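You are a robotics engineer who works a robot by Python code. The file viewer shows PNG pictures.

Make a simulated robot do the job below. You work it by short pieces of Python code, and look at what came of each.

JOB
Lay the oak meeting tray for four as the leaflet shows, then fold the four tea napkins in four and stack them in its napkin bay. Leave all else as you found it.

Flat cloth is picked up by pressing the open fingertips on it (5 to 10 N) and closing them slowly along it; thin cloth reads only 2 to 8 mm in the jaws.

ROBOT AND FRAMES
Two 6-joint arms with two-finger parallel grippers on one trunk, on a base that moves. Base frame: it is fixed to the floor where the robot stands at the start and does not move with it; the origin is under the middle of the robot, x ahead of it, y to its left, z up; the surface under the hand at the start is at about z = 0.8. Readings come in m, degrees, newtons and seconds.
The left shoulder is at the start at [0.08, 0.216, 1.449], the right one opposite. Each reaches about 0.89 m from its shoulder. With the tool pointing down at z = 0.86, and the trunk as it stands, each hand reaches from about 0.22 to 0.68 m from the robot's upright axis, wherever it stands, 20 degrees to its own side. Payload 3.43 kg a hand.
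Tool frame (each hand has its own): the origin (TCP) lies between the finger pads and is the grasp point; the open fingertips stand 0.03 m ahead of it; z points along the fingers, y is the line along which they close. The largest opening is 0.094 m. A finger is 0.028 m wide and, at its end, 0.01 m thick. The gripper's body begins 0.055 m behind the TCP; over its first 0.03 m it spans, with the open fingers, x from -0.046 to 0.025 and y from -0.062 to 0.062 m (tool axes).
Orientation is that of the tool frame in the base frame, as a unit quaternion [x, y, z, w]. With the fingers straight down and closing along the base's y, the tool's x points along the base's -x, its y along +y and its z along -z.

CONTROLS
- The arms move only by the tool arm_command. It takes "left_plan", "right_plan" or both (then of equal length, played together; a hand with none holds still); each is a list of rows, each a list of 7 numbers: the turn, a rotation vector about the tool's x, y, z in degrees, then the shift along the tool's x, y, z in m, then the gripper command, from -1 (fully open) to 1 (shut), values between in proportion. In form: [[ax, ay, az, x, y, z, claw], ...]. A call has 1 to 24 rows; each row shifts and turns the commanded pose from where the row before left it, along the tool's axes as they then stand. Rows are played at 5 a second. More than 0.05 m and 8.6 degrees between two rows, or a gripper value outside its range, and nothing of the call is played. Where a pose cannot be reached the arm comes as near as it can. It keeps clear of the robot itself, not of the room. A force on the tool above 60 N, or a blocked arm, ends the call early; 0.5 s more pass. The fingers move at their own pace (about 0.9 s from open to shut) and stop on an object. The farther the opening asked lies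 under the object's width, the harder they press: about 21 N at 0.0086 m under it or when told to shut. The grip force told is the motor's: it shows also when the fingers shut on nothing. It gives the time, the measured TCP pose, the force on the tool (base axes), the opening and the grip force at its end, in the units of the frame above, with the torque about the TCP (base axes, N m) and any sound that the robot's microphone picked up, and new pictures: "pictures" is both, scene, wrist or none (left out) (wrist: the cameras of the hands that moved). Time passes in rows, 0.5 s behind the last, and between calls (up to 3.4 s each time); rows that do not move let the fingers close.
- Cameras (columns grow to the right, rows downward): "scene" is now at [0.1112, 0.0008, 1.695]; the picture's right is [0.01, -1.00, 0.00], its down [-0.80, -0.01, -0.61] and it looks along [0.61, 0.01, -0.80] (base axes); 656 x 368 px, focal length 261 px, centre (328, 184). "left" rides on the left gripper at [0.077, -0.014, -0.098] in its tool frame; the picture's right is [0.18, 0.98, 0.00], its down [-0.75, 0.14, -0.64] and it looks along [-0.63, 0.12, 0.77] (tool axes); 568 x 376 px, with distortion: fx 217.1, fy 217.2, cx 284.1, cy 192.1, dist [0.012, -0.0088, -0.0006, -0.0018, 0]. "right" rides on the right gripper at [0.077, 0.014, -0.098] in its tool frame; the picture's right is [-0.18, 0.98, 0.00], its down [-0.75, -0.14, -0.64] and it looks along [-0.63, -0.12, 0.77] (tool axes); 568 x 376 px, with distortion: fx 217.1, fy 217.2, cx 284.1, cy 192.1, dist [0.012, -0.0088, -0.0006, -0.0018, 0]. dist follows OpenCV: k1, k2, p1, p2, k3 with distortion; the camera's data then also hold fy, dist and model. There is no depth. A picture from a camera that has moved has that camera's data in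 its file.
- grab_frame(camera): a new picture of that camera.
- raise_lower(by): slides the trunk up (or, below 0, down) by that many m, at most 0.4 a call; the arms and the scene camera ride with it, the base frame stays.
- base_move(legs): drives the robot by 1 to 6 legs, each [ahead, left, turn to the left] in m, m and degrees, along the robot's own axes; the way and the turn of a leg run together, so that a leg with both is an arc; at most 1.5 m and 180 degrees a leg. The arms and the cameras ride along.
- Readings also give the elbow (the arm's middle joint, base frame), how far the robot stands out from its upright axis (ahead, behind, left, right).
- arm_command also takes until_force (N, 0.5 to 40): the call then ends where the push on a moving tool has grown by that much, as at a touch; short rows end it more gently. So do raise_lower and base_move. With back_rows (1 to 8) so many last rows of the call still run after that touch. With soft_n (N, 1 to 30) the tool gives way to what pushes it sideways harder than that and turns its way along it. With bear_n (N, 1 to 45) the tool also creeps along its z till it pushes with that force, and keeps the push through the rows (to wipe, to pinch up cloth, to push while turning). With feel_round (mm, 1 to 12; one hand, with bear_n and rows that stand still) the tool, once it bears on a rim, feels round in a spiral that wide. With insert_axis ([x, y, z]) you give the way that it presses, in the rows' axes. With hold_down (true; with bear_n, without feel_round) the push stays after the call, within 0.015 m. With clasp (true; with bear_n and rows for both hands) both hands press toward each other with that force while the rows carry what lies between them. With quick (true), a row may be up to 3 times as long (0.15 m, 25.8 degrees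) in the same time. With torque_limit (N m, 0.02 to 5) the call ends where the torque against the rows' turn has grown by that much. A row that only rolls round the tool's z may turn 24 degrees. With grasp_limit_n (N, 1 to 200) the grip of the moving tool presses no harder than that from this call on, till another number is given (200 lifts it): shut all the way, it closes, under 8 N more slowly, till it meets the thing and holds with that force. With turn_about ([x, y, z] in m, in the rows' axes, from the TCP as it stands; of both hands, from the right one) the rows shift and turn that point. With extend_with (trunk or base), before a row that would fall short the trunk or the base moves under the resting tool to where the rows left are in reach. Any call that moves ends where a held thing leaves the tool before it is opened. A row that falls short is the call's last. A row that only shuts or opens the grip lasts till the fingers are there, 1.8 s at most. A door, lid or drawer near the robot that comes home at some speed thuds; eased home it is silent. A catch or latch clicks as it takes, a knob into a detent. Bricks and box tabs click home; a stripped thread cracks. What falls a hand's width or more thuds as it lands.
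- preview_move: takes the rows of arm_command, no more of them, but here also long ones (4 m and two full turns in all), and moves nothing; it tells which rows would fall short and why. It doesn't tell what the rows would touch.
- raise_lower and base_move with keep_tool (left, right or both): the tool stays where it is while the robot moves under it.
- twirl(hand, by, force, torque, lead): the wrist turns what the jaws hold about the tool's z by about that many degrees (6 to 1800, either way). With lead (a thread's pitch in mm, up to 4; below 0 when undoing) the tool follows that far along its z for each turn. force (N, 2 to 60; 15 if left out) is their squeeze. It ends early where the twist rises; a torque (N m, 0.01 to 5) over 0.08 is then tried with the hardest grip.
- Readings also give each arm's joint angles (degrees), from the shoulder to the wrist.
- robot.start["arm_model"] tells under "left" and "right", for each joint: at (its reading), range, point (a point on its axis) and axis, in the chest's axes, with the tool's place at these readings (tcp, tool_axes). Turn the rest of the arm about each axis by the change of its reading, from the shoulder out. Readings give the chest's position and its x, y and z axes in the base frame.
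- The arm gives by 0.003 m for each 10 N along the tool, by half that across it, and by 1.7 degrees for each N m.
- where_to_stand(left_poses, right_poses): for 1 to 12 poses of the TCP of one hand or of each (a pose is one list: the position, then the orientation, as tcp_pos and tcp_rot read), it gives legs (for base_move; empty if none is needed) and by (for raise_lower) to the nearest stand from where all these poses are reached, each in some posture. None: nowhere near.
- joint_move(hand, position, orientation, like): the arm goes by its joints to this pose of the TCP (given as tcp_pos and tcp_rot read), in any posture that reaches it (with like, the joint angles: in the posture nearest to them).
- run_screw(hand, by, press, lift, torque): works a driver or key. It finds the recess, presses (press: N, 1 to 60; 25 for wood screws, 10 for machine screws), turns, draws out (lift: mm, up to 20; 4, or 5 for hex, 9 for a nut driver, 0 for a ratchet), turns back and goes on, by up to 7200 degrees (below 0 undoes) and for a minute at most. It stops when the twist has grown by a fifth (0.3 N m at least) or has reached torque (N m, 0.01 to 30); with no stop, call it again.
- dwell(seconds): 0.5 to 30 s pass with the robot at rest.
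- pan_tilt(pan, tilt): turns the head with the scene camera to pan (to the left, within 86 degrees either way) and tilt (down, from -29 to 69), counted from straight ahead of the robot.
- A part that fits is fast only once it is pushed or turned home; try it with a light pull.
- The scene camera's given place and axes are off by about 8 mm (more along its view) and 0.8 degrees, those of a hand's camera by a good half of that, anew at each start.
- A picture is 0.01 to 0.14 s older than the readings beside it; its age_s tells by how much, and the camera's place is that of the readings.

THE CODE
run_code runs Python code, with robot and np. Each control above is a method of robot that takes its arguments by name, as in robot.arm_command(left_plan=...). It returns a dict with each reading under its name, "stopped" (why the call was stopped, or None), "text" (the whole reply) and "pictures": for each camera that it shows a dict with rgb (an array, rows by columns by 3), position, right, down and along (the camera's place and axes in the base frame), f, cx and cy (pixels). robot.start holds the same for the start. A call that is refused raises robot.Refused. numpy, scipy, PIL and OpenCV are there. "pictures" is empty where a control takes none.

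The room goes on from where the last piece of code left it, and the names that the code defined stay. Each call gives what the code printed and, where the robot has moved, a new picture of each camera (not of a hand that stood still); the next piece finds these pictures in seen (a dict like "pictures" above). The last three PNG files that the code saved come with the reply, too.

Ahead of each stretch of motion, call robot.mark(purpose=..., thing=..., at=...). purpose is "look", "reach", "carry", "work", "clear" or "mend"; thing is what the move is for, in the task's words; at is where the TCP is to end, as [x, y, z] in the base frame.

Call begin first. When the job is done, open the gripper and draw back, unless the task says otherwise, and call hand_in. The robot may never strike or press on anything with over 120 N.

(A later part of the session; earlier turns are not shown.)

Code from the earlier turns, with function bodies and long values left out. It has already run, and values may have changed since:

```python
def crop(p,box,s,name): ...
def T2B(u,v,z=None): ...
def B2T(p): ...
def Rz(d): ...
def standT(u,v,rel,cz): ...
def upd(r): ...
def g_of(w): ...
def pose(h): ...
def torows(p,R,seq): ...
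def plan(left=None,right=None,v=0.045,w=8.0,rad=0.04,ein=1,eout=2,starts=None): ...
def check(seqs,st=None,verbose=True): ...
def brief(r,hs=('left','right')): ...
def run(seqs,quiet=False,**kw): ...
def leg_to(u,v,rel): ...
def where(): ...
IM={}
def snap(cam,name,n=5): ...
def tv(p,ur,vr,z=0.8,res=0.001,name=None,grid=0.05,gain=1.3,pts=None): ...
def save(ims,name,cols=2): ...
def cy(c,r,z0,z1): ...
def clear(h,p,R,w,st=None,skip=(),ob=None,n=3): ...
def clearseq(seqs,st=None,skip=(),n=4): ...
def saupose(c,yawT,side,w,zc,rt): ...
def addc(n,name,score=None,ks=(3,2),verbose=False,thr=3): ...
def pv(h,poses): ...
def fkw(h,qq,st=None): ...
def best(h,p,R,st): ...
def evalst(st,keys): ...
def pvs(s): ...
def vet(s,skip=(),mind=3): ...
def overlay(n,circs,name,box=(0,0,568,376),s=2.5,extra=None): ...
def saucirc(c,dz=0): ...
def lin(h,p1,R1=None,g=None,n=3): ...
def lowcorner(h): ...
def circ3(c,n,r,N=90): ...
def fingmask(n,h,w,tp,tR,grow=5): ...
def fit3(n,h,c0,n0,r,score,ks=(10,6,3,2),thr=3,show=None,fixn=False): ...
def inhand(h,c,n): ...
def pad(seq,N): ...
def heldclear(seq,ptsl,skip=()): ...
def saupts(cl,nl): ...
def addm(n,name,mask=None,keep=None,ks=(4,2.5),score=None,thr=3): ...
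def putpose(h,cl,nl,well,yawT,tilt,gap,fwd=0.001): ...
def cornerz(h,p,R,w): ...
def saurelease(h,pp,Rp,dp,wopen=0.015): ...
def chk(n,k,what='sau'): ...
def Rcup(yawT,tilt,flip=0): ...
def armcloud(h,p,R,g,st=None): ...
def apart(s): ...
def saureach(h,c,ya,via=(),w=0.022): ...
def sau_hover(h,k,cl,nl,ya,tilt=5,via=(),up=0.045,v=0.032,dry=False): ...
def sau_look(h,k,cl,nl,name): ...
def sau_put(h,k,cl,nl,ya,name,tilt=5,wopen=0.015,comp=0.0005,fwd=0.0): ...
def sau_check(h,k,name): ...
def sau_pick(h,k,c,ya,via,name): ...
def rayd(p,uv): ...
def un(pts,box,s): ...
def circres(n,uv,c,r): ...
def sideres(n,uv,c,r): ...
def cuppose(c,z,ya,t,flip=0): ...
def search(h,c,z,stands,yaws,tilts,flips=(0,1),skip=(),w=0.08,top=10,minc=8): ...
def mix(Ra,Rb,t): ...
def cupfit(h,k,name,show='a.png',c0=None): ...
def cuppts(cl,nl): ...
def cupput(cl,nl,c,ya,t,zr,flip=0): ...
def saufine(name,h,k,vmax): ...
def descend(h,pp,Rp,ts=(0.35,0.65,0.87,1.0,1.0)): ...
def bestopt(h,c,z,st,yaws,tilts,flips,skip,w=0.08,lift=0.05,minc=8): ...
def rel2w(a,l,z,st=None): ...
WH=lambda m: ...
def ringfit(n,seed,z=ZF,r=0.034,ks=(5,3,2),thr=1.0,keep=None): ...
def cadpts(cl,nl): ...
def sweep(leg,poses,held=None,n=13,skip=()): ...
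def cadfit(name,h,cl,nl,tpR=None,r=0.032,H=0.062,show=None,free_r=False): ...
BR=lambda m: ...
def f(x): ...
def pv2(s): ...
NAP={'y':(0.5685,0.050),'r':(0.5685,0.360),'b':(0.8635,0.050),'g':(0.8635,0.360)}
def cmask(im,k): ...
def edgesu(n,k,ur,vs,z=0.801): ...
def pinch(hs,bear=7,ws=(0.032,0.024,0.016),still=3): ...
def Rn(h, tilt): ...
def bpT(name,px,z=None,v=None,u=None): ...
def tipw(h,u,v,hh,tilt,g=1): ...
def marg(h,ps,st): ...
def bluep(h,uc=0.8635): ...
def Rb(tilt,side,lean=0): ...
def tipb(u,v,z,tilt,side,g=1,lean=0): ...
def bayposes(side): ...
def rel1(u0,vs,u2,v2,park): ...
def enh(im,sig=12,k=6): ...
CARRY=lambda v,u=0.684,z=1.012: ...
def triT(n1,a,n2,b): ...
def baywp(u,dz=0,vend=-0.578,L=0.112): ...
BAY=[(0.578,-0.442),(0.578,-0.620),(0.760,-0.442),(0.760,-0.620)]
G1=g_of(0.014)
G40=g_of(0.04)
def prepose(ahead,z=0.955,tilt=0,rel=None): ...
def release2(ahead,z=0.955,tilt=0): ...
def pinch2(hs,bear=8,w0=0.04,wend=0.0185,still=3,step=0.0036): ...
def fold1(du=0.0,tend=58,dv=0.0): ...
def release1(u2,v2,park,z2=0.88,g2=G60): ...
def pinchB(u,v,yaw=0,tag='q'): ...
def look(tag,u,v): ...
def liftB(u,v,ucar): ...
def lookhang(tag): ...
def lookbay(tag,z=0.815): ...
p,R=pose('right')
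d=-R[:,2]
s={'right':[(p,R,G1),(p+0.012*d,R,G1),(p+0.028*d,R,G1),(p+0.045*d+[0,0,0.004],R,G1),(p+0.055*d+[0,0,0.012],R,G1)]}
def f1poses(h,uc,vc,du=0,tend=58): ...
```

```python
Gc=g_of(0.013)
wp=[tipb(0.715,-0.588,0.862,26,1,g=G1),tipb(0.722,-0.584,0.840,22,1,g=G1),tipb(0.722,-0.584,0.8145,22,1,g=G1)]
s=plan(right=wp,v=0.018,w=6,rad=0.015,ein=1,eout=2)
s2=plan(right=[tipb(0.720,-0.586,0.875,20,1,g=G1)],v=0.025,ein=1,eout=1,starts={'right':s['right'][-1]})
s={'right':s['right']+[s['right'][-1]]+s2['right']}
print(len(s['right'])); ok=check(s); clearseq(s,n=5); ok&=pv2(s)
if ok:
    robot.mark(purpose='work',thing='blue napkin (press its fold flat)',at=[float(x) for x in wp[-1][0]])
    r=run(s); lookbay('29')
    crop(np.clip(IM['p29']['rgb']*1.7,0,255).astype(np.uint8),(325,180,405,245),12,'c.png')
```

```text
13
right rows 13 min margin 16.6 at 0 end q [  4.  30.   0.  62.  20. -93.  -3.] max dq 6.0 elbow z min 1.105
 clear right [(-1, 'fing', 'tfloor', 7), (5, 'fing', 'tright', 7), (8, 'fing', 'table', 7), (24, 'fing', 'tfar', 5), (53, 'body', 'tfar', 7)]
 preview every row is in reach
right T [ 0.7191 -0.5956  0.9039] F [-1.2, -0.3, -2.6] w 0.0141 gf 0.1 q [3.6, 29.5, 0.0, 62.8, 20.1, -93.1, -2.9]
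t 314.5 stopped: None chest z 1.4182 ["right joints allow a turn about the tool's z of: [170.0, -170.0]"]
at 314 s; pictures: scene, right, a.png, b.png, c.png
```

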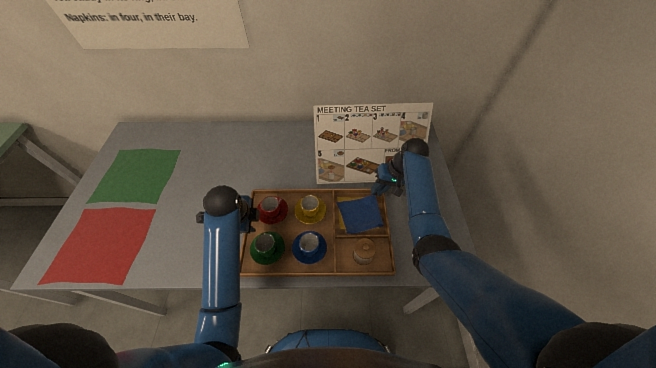

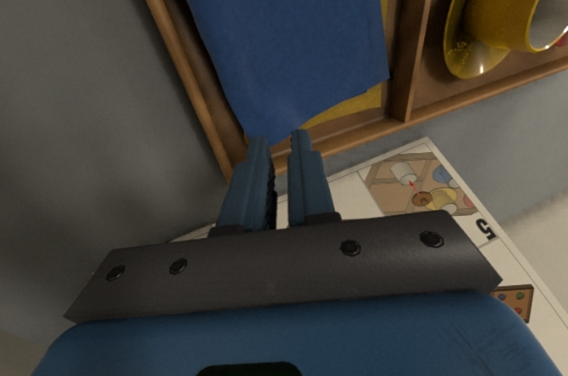

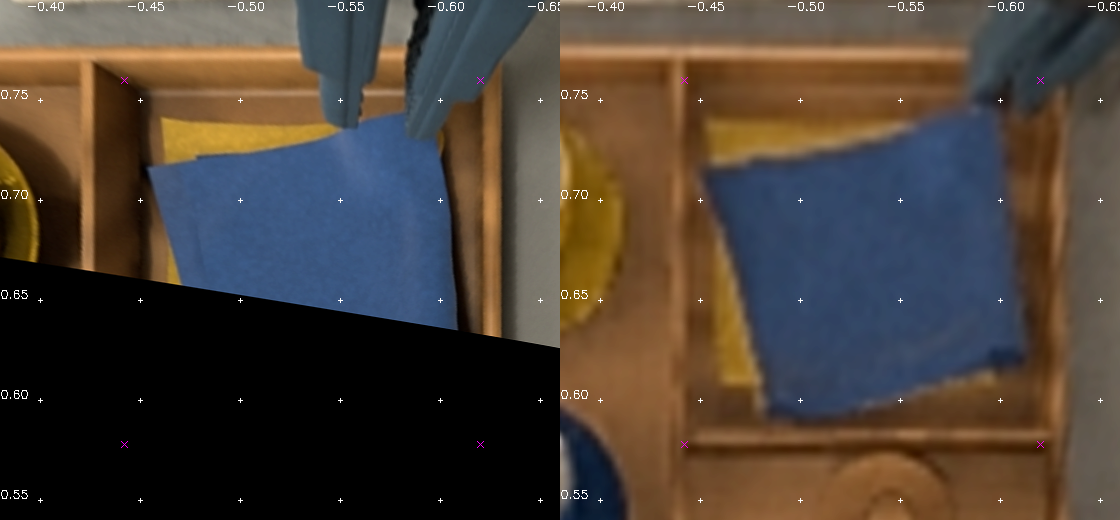

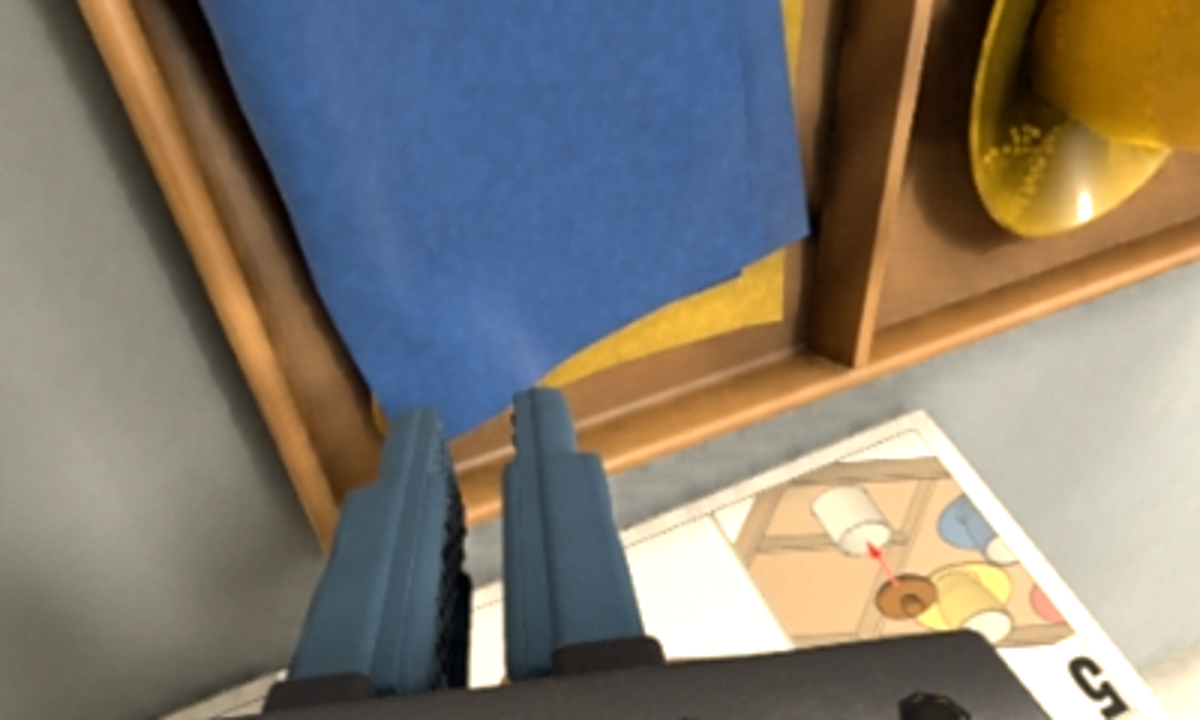

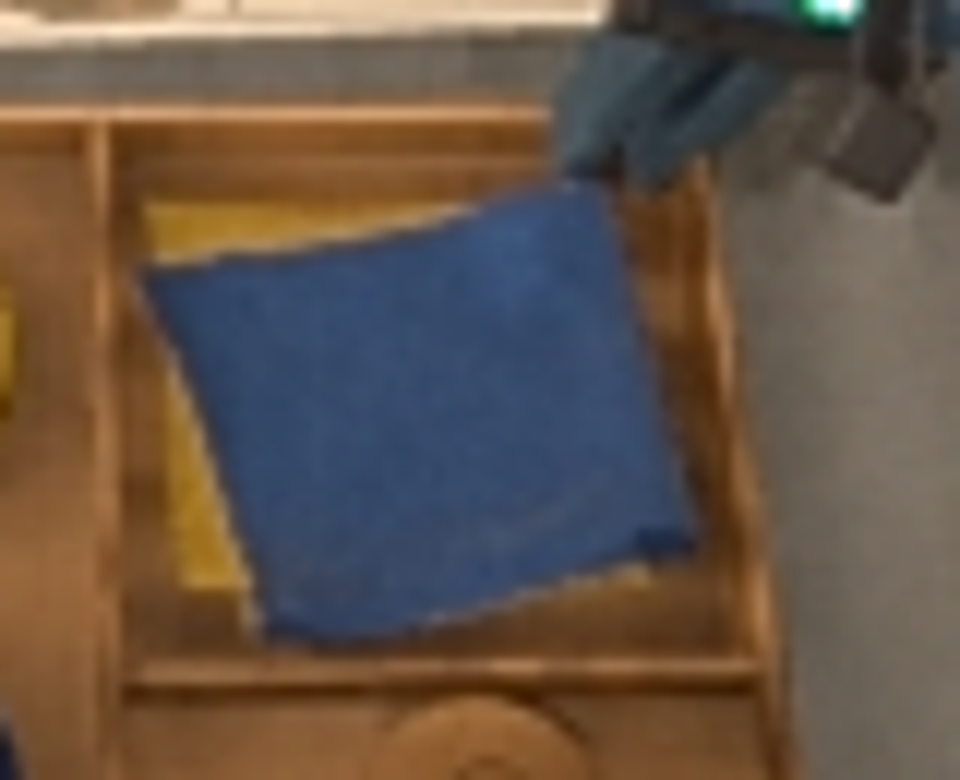

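```python
pp=prepose(0.5085,0.955,8)
p,R=pose('right')
s=plan(left=[pp['left']],right=[(p+[0,0,0.03],mix(R,pp['right'][1],0.15),G1),pp['right']],v=0.035,w=8,rad=0.03,ein=1,eout=2)
print(len(s['left'])); ok=check(s); clearseq(s); apart(s); ok&=pv2(s)
lg=leg_to(0.06,0.348,0); print(lg); sweep(lg,{h:s[h][-1][:2] for h in s})
# mirrored lay, by computation
def baywpM(u,zs=0.812,ze=0.828,vend=-0.489,L=0.104):
    e=ze+L
    return [tipb(u,-0.632,e+0.035,-20,1,lean=3),tipb(u,-0.613,e+0.003,-20,1),tipb(u,-0.587,e-0.018,-22,1),tipb(u,-0.557,e-0.042,-24,1),tipb(u,-0.52,zs+0.045,-27,1),tipb(u,vend,zs+0.014,-28,1)]
for uv in ((0.10,-0.25),(0.10,-0.30),(0.10,-0.35),(0.08,-0.3)):
    stB=standT(*uv,0,1.418); p0=tipb(0.662,-0.632,1.005,-20,1,lean=7)
    sm=plan(right=baywpM(0.669),v=0.016,w=4,rad=0.02,ein=1,eout=2,starts={'right':p0})
    print(uv,best('right',*p0[:2],stB)[1]); check(sm,stB); clearseq(sm,stB,n=5)
```

```text
14
left rows 14 min margin 10.2 at 13 end q [ -15.   11.    0.  102.   -2. -105.  -76.] max dq 2.0 elbow z min 1.055
right rows 14 min margin 9.5 at 9 end q [ -16.   12.    0.  101.   -2. -105.  -74.] max dq 6.0 elbow z min 1.071
 clear left [(50, 'fing', 'cup_g', 4), (59, 'fing', 'cup_y', 13), (61, 'fing', 'cup_b', 12), (64, 'fing', 'cup_r', 6)]
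 clear right [(50, 'fing', 'tright', 0), (54, 'fing', 'tfar', 0), (55, 'fing', 'caddy', 13), (69, 'fing', 'tfloor', 0)]
 hands apart mm 110 at 13
 preview every row is in reach
[-0.052756979880858056, 0.7597026104275689, 0.1999999999999993]
[((37, 'fing', 'caddy'), 'right', np.float64(0.0)), ((46, 'fing', 'cup_b'), 'right', np.float64(0.17)), ((46, 'fing', 'cup_b'), 'right', np.float64(0.25)), ((46, 'fing', 'cup_g'), 'left', np.float64(0.08)), ((46, 'fing', 'cup_g'), 'left', np.float64(0.17))]
(0.1, -0.25) 6.5254859527392455
right rows 17 min margin 7.2 at 0 end q [-10.  25.   0.  59. -28. -89.  12.] max dq 4.0 elbow z min 1.096
 clear right [(12, 'fing', 'tfloor', 16), (21, 'fing', 'table', 16), (23, 'body', 'cup_y', 16), (24, 'fing', 'tdiv', 16), (52, 'body', 'cup_b', 16)]
(0.1, -0.3) 4.182997396738088
right rows 17 min margin 4.9 at 0 end q [-16.  27.   0.  55. -27. -90.  17.] max dq 4.0 elbow z min 1.094
 clear right [(12, 'fing', 'tfloor', 16), (21, 'fing', 'table', 16), (23, 'body', 'cup_y', 16), (24, 'fing', 'tdiv', 16), (52, 'body', 'cup_b', 16)]
(0.1, -0.35) 2.1213543056935436
right rows 17 min margin 2.8 at 0 end q [-21.  31.   0.  49. -26. -90.  23.] max dq 5.0 elbow z min 1.094
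 clear right [(12, 'fing', 'tfloor', 16), (21, 'fing', 'table', 16), (23, 'body', 'cup_y', 16), (24, 'fing', 'tdiv', 16), (52, 'body', 'cup_b', 16)]
(0.08, -0.3) 5.71568239489784
right rows 17 min margin 6.4 at 0 end q [-15.  32.   0.  47. -27. -87.  18.] max dq 4.0 elbow z min 1.103
 clear right [(12, 'fing', 'tfloor', 16), (21, 'fing', 'table', 16), (23, 'body', 'cup_y', 16), (24, 'fing', 'tdiv', 16), (52, 'body', 'cup_b', 16)]
at 314 s; pictures: scene
```

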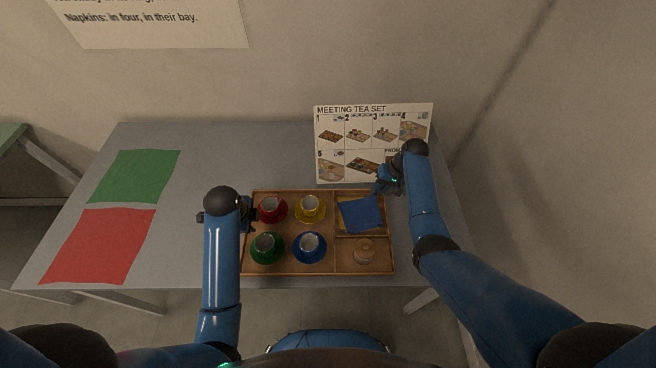

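```python
NAME='red'
robot.mark(purpose='reach',thing='red napkin',at=[float(x) for x in T2B(0.5685,0.462,0.833)])
r=run(s,quiet=True); print(r['stopped'])
lg=leg_to(0.06,0.348,0)
r=upd(robot.base_move(legs=[lg])); brief(r); where()
def looknap(tag,u,v):
    snap('scene','p'+tag,4); snap('right','pr'+tag,4); snap('left','pl'+tag,4)
    ur=(round(u-0.165,2),round(u+0.165,2))
    a=tv('pl'+tag,ur,(round(v-0.03,2),round(v+0.18,2)),0.801,0.0005,gain=1.6); b=tv('pr'+tag,ur,(round(v-0.18,2),round(v+0.03,2)),0.801,0.0005,gain=1.6); save([a,b],'a.png')
looknap('30',0.5685,0.36)
```

```text
None
left T [0.559  0.4537 0.9548] F [1.8, -1.2, -0.2] w 0.0393 gf 0.1 q [-14.6, 10.9, 0.0, 101.8, -2.4, -104.7, -76.2]
right T [0.5639 0.2434 0.9547] F [0.3, 0.0, 0.3] w 0.0409 gf 0.0 q [-16.3, 11.8, 0.0, 100.6, -2.2, -104.8, -74.6]
t 322.9 stopped: None chest z 1.4182 []
robot T [0.051 0.332] rel 0.6 chest [-0.0724, 0.3281, 1.4182] out [0.55, 0.38, 0.36, 0.38]
at 323 s; pictures: scene, right, left, a.png
```

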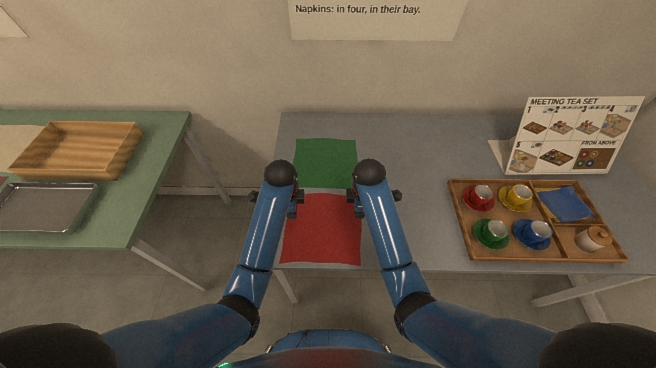

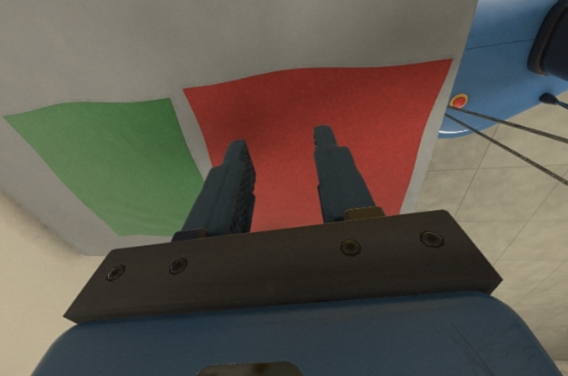

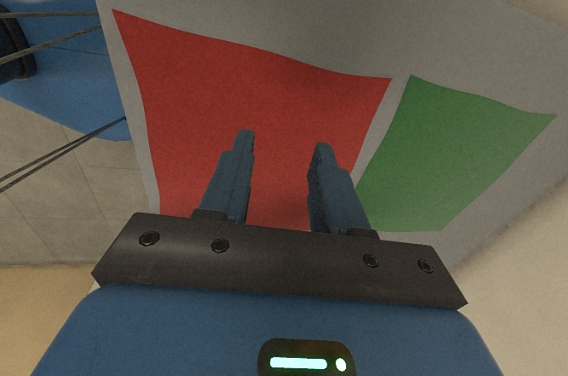

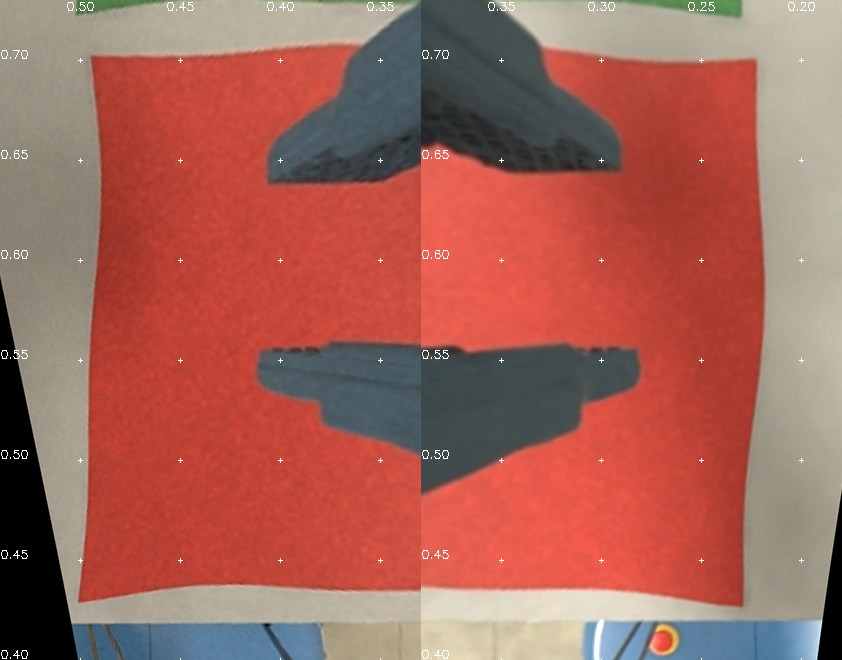

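```python
def pinchA(UB,VB,tag,u,v):
    s=plan(**{h:[(T2B(UB[h],VB[h],0.87),Rn(h,0),G40),(T2B(UB[h],VB[h],0.8335),Rn(h,0),G40)] for h in VB},v=0.03,ein=1,eout=3)
    ok=check(s) and pv2(s)
    if ok:
        r=run(s,quiet=True); print(r['stopped'])
        robot.mark(purpose='work',thing=NAME+' napkin (first fold)',at=[float(x) for x in T2B(UB['left'],VB['left'],0.831)])
        r=pinch2(('left','right'))
        looknap(tag,u,v)
pinchA({'left':0.567,'right':0.5645},{'left':0.462,'right':0.252},'31',0.5685,0.36)
s=fold1(du=0.10); print(len(s['left'])); ok=check(s); clearseq(s); ok&=pv2(s)
```

```text
left rows 7 min margin 11.4 at 0 end q [-12.  15.   0.  75.   0. -90. -79.] max dq 6.0 elbow z min 1.07
right rows 7 min margin 11.5 at 0 end q [-17.  16.   0.  74.  -0. -89. -73.] max dq 6.0 elbow z min 1.072
 preview every row is in reach
None
left T [0.567  0.4609 0.8313] F [0.2, -1.7, 8.3] w 0.0021 gf 6.9 q [-12.4, 15.3, 0.0, 73.6, -0.2, -88.8, -78.7]
right T [0.5644 0.2522 0.8309] F [-2.0, -3.2, 8.9] w 0.0021 gf 9.8 q [-16.5, 15.5, 0.0, 73.3, -0.3, -88.6, -72.3]
t 332.1 stopped: None chest z 1.4183 ["left joints allow a turn about the tool's z of: [90.0, -250.0]", "right joints allow a turn about the tool's z of: [240.0, -100.0]"]
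24
left rows 24 min margin 12.2 at 23 end q [-26. -21.   0.  94. -52. -28. -28.] max dq 10.0 elbow z min 1.054
right rows 24 min margin 15.5 at 23 end q [-37. -18.   0.  92. -58. -38. -17.] max dq 10.0 elbow z min 1.055
 clear left [(8, 'fing', 'table', 23), (26, 'body', 'table', 23), (68, 'wrist', 'table', 23), (133, 'fore', 'table', 23)]
 clear right [(8, 'fing', 'table', 23), (26, 'body', 'table', 23), (68, 'wrist', 'table', 23), (133, 'fore', 'table', 23)]
 preview every row is in reach
at 332 s; pictures: scene, right, left, a.png
```

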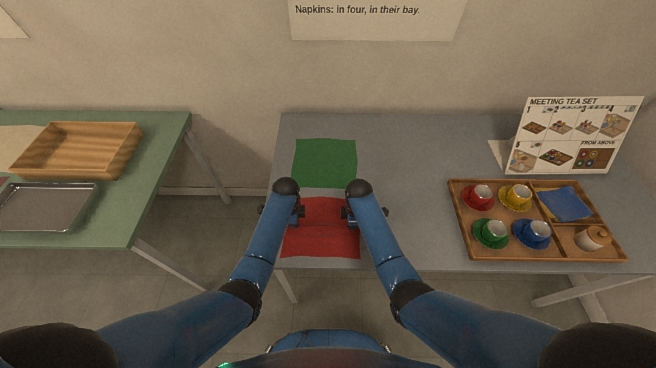

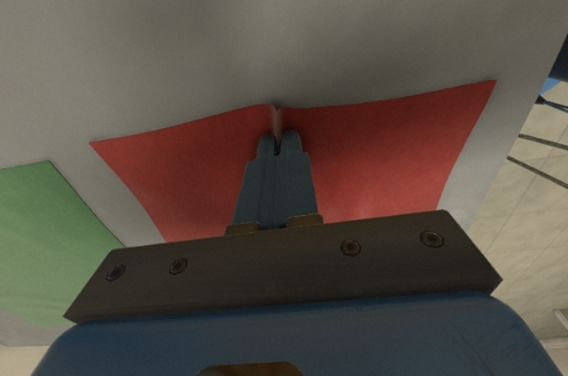

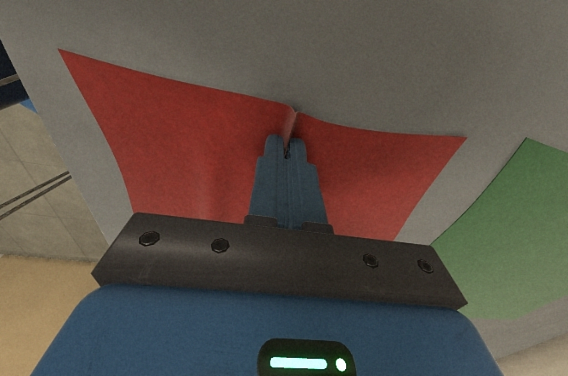

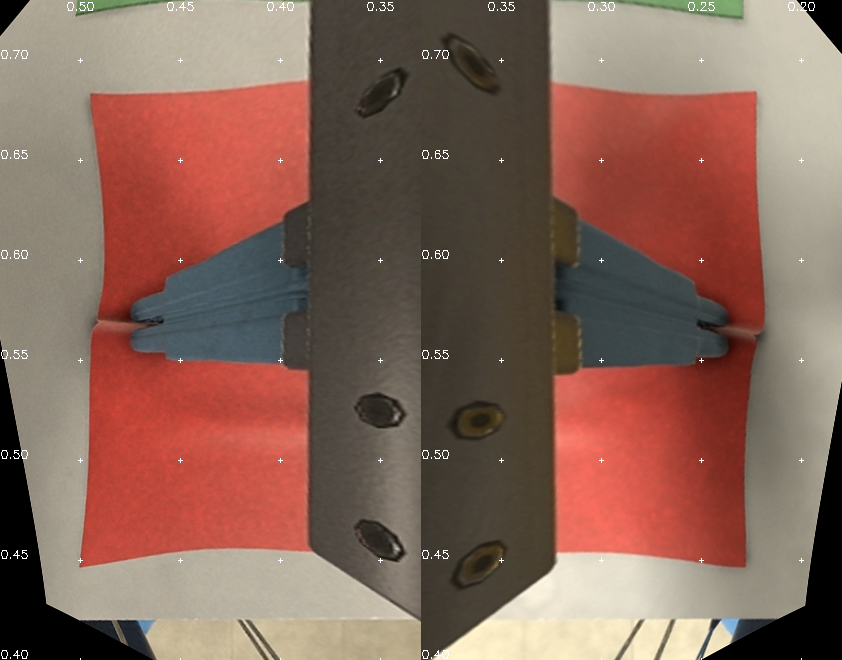

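```python
def fold1(du=0.0,tend=58,dv=0.0,pause=0):
    P={h:B2T(pose(h)[0]) for h in ('left','right')}
    u0={h:P[h][0] for h in P}; um=np.mean(list(u0.values())); v0={h:P[h][1] for h in P}
    up=plan(**{h:[tipw(h,u0[h]+0.35*du,v0[h]+0.2*dv,0.065,4),tipw(h,um+du,v0[h]+dv,0.142,14)] for h in P},v=0.022,w=4,rad=0.04,ein=1,eout=3 if pause else 2)
    LY=[(-0.024,0.124,19),(-0.059,0.105,28),(-0.101,0.072,0.7*tend),(-0.136,0.040,0.9*tend),(-0.158,0.018,tend)]
    dn=plan(**{h:[tipw(h,um+du+a,v0[h]+dv,hh,t) for a,hh,t in LY] for h in P},v=0.019,w=4.5,rad=0.03,ein=2 if pause else 1,eout=2,starts={h:up[h][-1] for h in P})
    return {h:up[h]+dn[h] for h in P},len(up['left'])
s,nu=fold1(du=0.10,pause=1); print(len(s['left']),nu); ok=check(s); ok&=pv2(s)
def lookstrip(tag,u,v):
    snap('scene','p'+tag,3); snap('left','pl'+tag,3); snap('right','pr'+tag,3)
    tv('p'+tag,(round(u-0.13,2),round(u+0.13,2)),(round(v-0.18,2),round(v+0.18,2)),0.802,0.0005,name='a.png')
    a=np.clip(IM['pl'+tag]['rgb'][40:220,220:420]*1.6,0,255).astype(np.uint8); b=np.clip(IM['pr'+tag]['rgb'][40:220,150:350]*1.6,0,255).astype(np.uint8)
    crop(np.hstack([a,b]),(0,0,400,180),3,'b.png')
if ok:
    robot.mark(purpose='work',thing='red napkin (first fold)',at=[float(x) for x in s['left'][-1][0]])
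    r=run({h:s[h][:nu] for h in s},quiet=True) if False else None
    # two calls, split at the top of the lift, where the way turns back
    cur={h:pose(h) for h in s}
    r=upd(robot.arm_command(**{h+'_plan':torows(*cur[h],s[h][:nu]) for h in s})); print(r['stopped'])
    if not r['stopped']: r=run({h:s[h][nu:] for h in s})
    lookstrip('32',0.56,0.357)
```

```text
24 10
left rows 24 min margin 12.1 at 23 end q [-26. -21.   0.  95. -51. -28. -28.] max dq 10.0 elbow z min 1.055
right rows 24 min margin 15.4 at 23 end q [-37. -18.   0.  92. -57. -38. -17.] max dq 10.0 elbow z min 1.054
 preview every row is in reach
None
left T [0.4822 0.461  0.834 ] F [2.6, -0.6, -0.4] w 0.0021 gf 7.1 q [-26.8, -20.9, 0.0, 94.9, -50.6, -28.4, -28.7]
right T [0.4811 0.2521 0.8349] F [0.5, 0.6, 0.3] w 0.0021 gf 9.0 q [-37.4, -18.4, 0.0, 93.2, -57.4, -38.8, -16.6]
t 338.8 stopped: None chest z 1.4182 ["left joints allow a turn about the tool's z of: [140.0, -200.0]", "right joints allow a turn about the tool's z of: [190.0, -150.0]"]
at 339 s; pictures: scene, right, left, a.png, b.png
```

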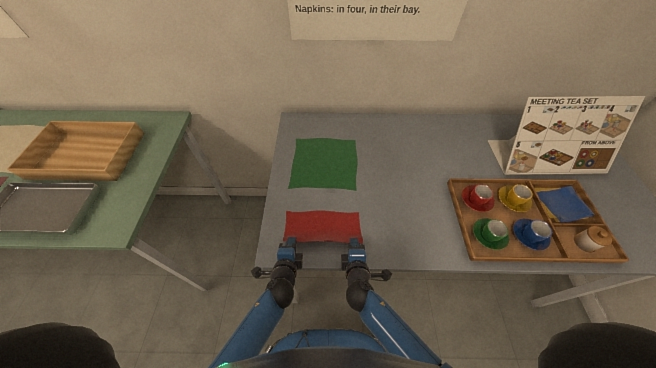

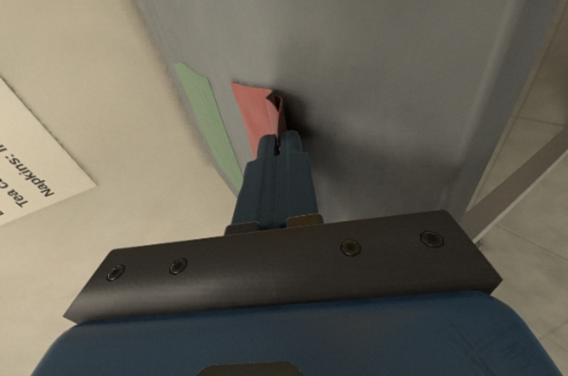

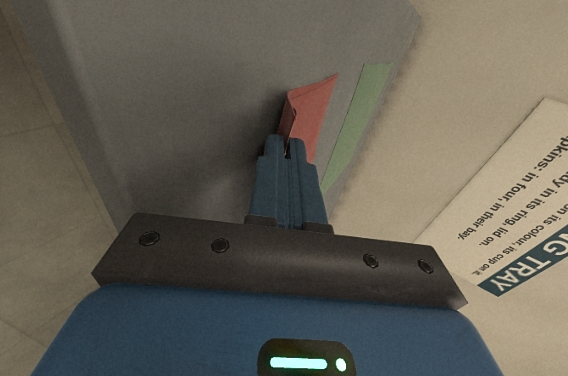

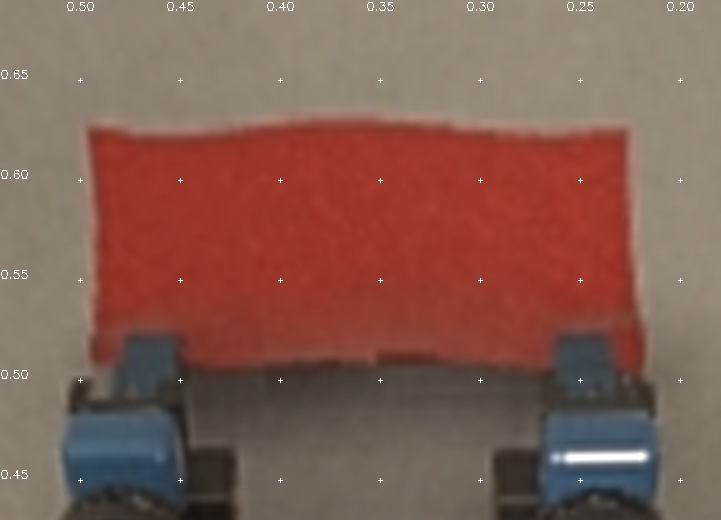

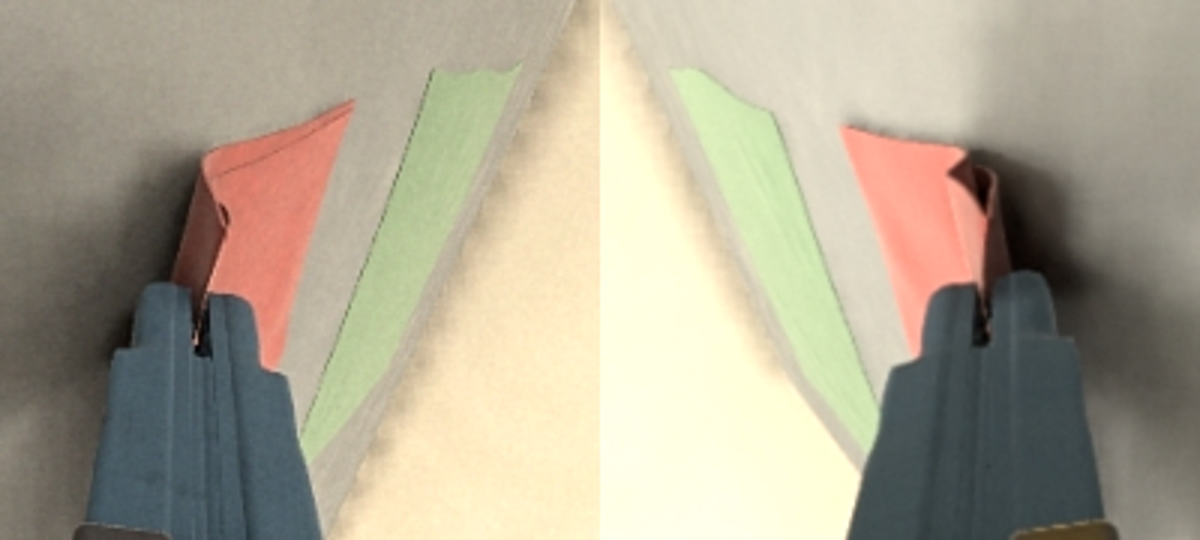

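```python
W2=0.066
s=release1(0.558,0.358,(T2B(0.53,0.57,0.96),Rn('left',15),G40),g2=g_of(W2))
print(len(s['left'])); ok=check(s); clearseq(s); apart(s); ok&=pv2(s)
if ok:
    robot.mark(purpose='reach',thing='red napkin (second fold)',at=[float(x) for x in T2B(0.558,0.358,0.833)])
    r=run(s); look('33',0.558,0.358)
```

```text
19
left rows 19 min margin 8.0 at 4 end q [   3.    1.    0.  114.    1. -100.  -93.] max dq 10.0 elbow z min 1.054
right rows 19 min margin 11.5 at 3 end q [-29.  22.   0.  73.  -0. -95.  30.] max dq 16.0 elbow z min 1.054
 clear left [(2, 'fing', 'table', 1), (28, 'body', 'table', 0), (70, 'wrist', 'table', 0), (135, 'fore', 'table', 0)]
 clear right [(2, 'fing', 'table', 1), (28, 'body', 'table', 0), (70, 'wrist', 'table', 0), (135, 'fore', 'table', 0)]
 hands apart mm 75 at 10
 preview every row is in reach
left T [0.5291 0.5707 0.9595] F [1.1, -2.5, -1.3] w 0.0391 gf 0.0 q [2.7, 1.0, 0.0, 114.0, 1.2, -99.6, -93.3]
right T [0.5584 0.3576 0.8796] F [-0.8, -0.3, 0.0] w 0.0659 gf 0.2 q [-28.7, 21.4, 0.0, 73.5, 0.0, -95.1, 29.9]
t 343.6 stopped: None chest z 1.4182 ["left joints allow a turn about the tool's z of: [70.0, -260.0]", "right joints allow a turn about the tool's z of: [140.0, -200.0]"]
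at 344 s; pictures: scene, right, left, a.png, b.png, c.png
```

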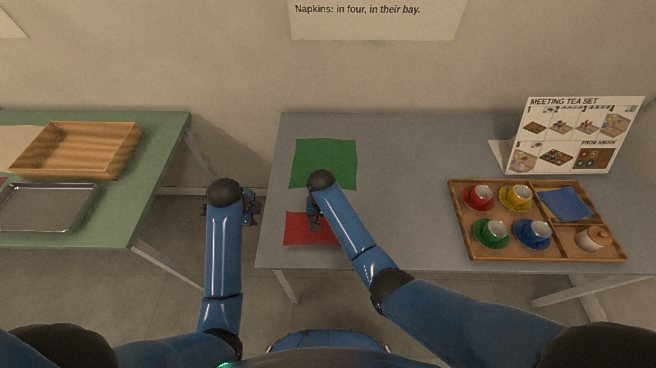

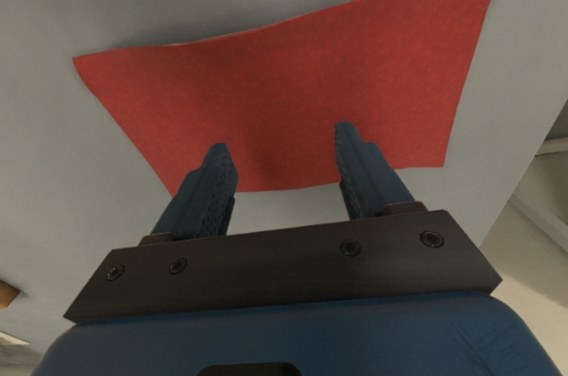

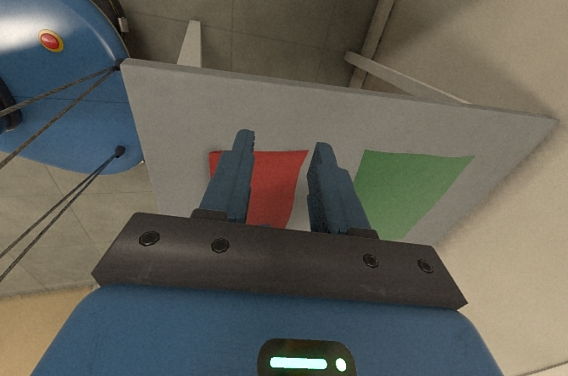

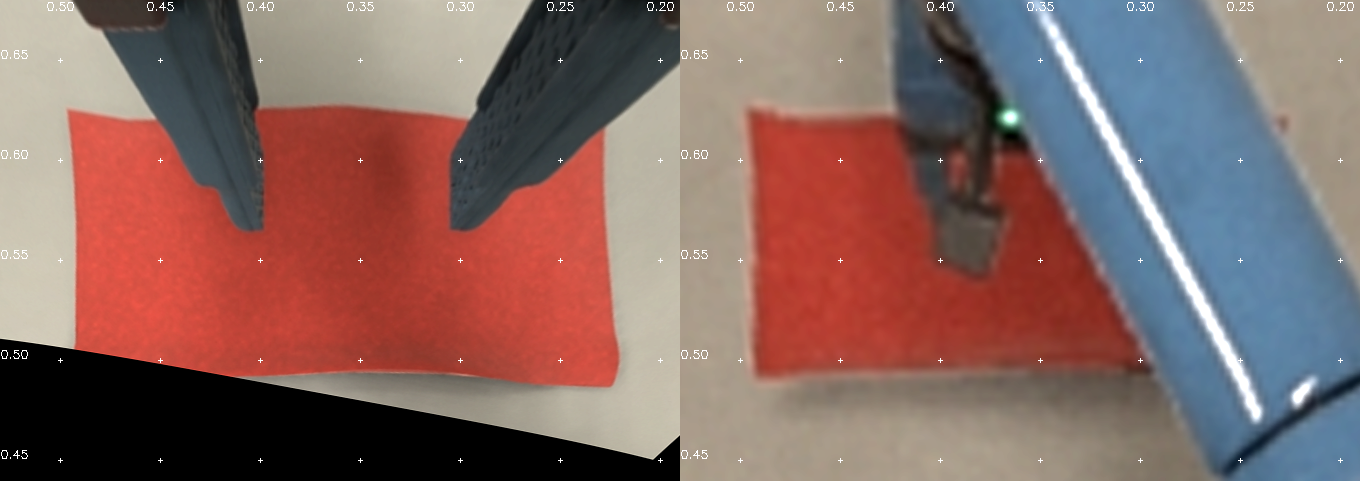

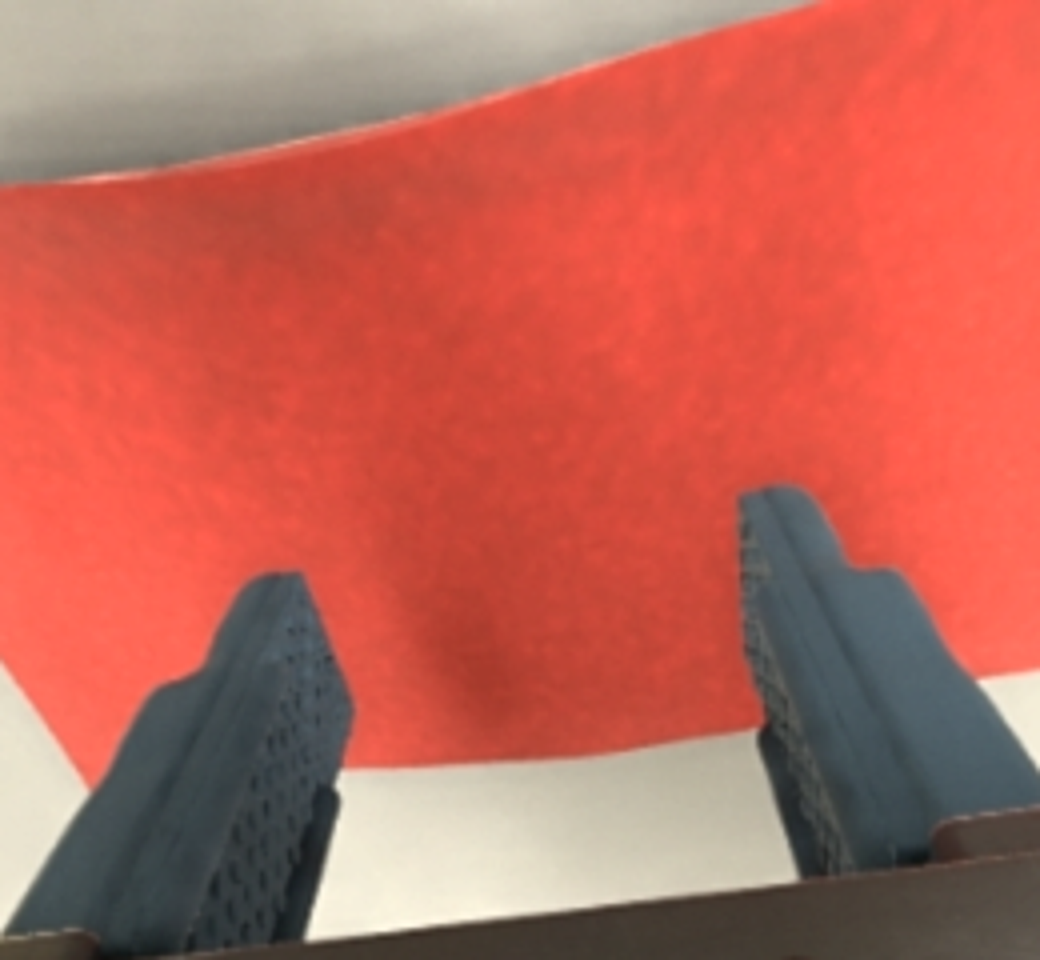

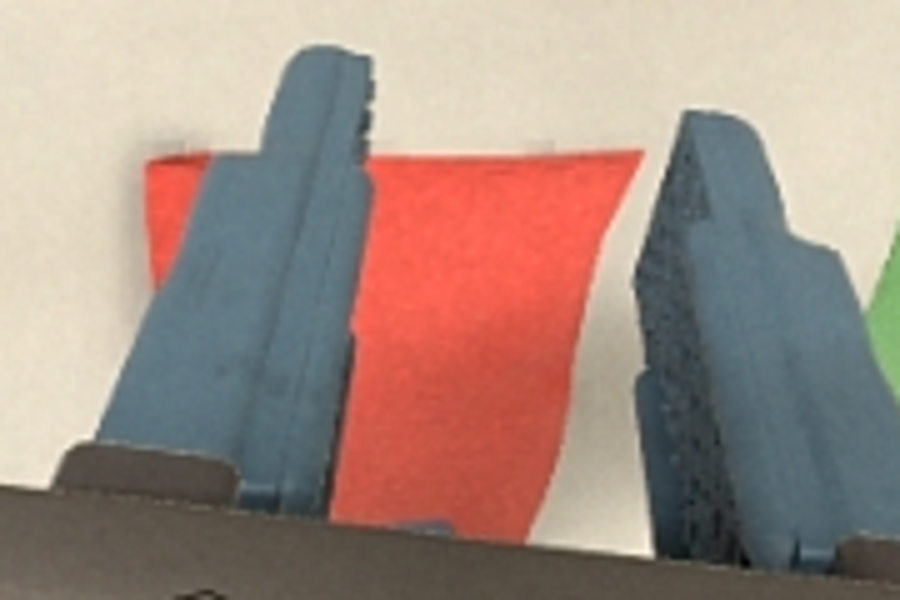

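```python
def pinchB(u,v,yaw=0,tag='q',w0=W2):
    R=Rz(yaw)@Rb(0,1); pp=T2B(u,v,0.8335)
    r=run({'right':descend('right',pp,R,ts=(0.4,0.75,0.93,1.0))},quiet=True)
    robot.mark(purpose='work',thing=NAME+' napkin (second fold)',at=[float(x) for x in pp])
    r=pinch2(('right',),bear=9.5,w0=w0,still=4,step=0.0034)
    look(tag,u,v)
pinchB(0.558,0.358,1,'34')
```

```text
right T [0.5584 0.3586 0.8312] F [-1.3, -1.8, 9.4] w 0.0029 gf 10.4 q [-28.9, 22.5, 0.0, 63.1, -0.5, -85.5, 29.3]
t 349.7 stopped: None chest z 1.4182 ["right joints allow a turn about the tool's z of: [140.0, -200.0]"]
at 350 s; pictures: scene, right, a.png, b.png, c.png
```

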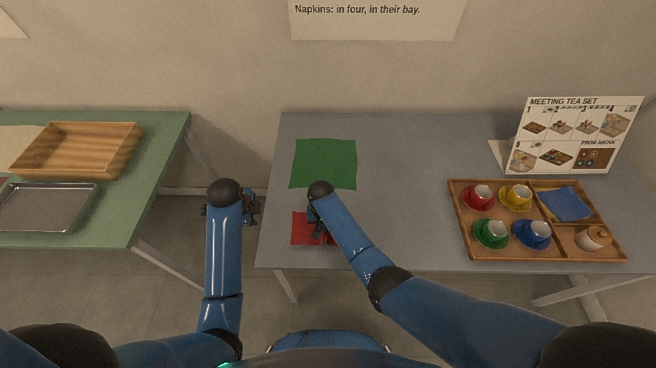

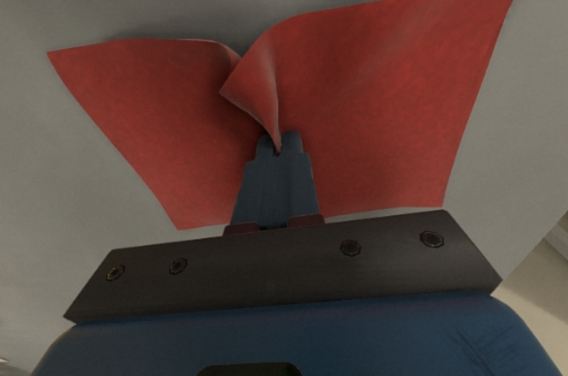

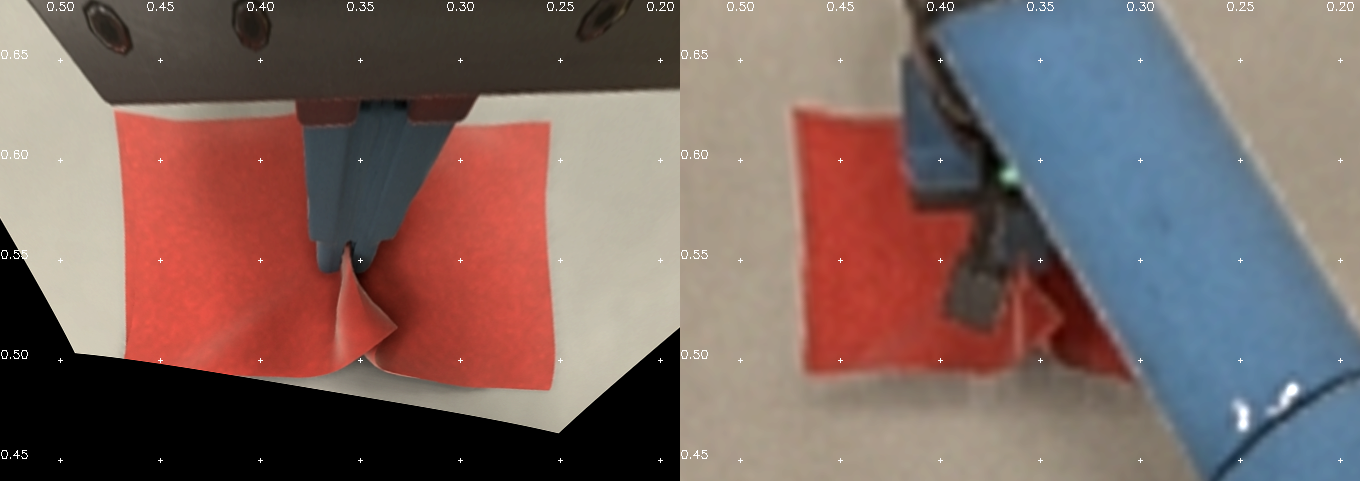

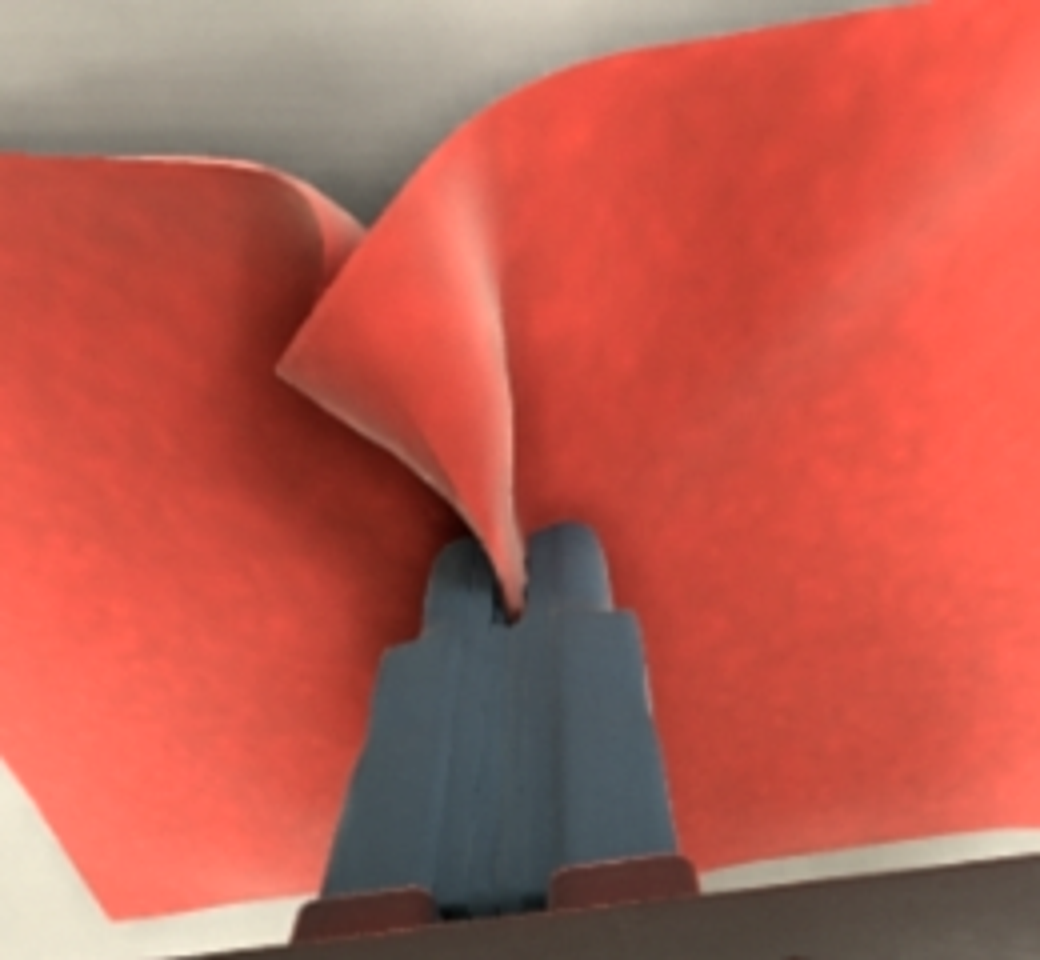

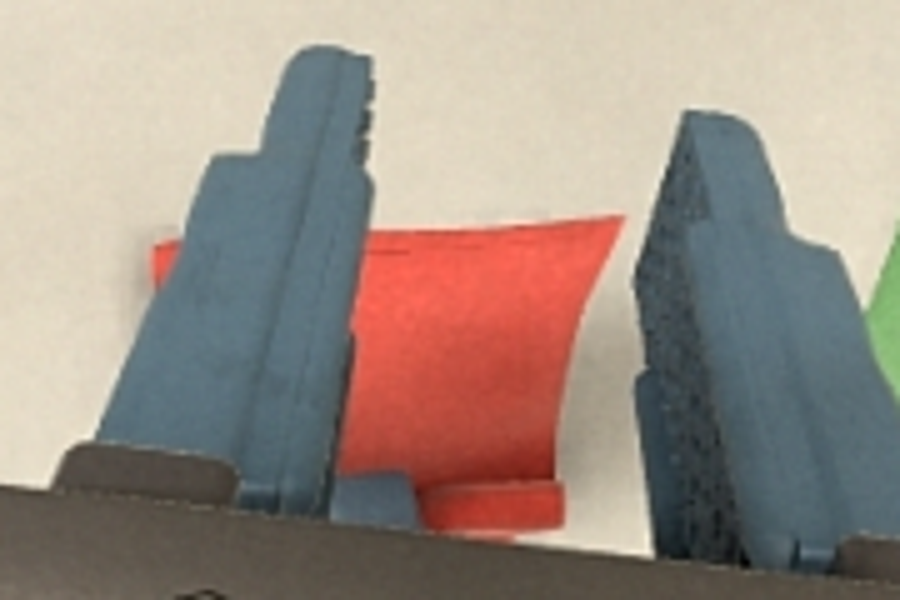

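```python
def baywpM(u,side,zs=0.812,ze=0.828,vend=-0.489,L=0.104,tend=28):
    e=ze+L
    return [tipb(u,-0.628,e+0.035,-20,side,lean=3),tipb(u,-0.611,e+0.003,-20,side),tipb(u,-0.586,e-0.018,-22,side),tipb(u,-0.557,e-0.042,-24,side),tipb(u,-0.52,zs+0.045,-tend+1,side),tipb(u,vend,zs+0.014,-tend,side)]
for uv in ((0.06,-0.28),(0.06,-0.32),(0.06,-0.36),(0.08,-0.32),(0.08,-0.36),(0.08,-0.40)):
    stB=standT(*uv,0,1.418); p0=tipb(0.658,-0.63,1.003,-20,-1,lean=7)
    sm=plan(right=baywpM(0.669,-1),v=0.016,w=4,rad=0.02,ein=1,eout=2,starts={'right':p0})
    b=best('right',*p0[:2],stB); print(uv,b[0].round(0),round(b[1],1)); check(sm,stB)
clearseq(sm,stB,n=6)
```

```text
(0.06, -0.28) [   6.   26.    0.   91.  -20. -107.  167.] 4.6
right rows 17 min margin -8.0 at 8 end q [ -12.   36.    0.   40.  -27.  -83. -162.] max dq 358.0 elbow z min 1.112
(0.06, -0.32) [   2.   26.    0.   91.  -21. -109.  171.] 0.7
right rows 17 min margin -7.8 at 6 end q [ -17.   40.    0.   33.  -27.  -82. -158.] max dq 358.0 elbow z min 1.11
(0.06, -0.36) [  -3.   26.    0.   91.  -22. -110.  175.] -3.4
right rows 17 min margin -7.9 at 4 end q [ -20.   47.    0.   18.  -27.  -77. -151.] max dq 358.0 elbow z min 1.111
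(0.08, -0.32) [   2.   23.    0.   96.  -21. -110.  171.] 1.4
right rows 17 min margin -7.0 at 6 end q [ -17.   33.    0.   45.  -27.  -87. -159.] max dq 358.0 elbow z min 1.101
(0.08, -0.36) [  -3.   23.    0.   96.  -22. -112.  175.] -2.8
right rows 17 min margin -7.3 at 4 end q [ -21.   37.    0.   38.  -26.  -86. -154.] max dq 358.0 elbow z min 1.101
(0.08, -0.4) [  -8.   24.    0.   95.  -23. -113.  179.] -7.2
right rows 17 min margin -7.8 at 1 end q [ -25.   44.    0.   24.  -25.  -82. -148.] max dq 359.0 elbow z min 1.103
 clear right [(12, 'fing', 'tfloor', 16), (21, 'fing', 'table', 16), (23, 'body', 'cup_y', 16), (24, 'fing', 'tdiv', 16), (52, 'body', 'sau_y', 16), (52, 'fing', 'sau_y', 16)]
at 350 s; pictures: none, as the robot has not moved
```

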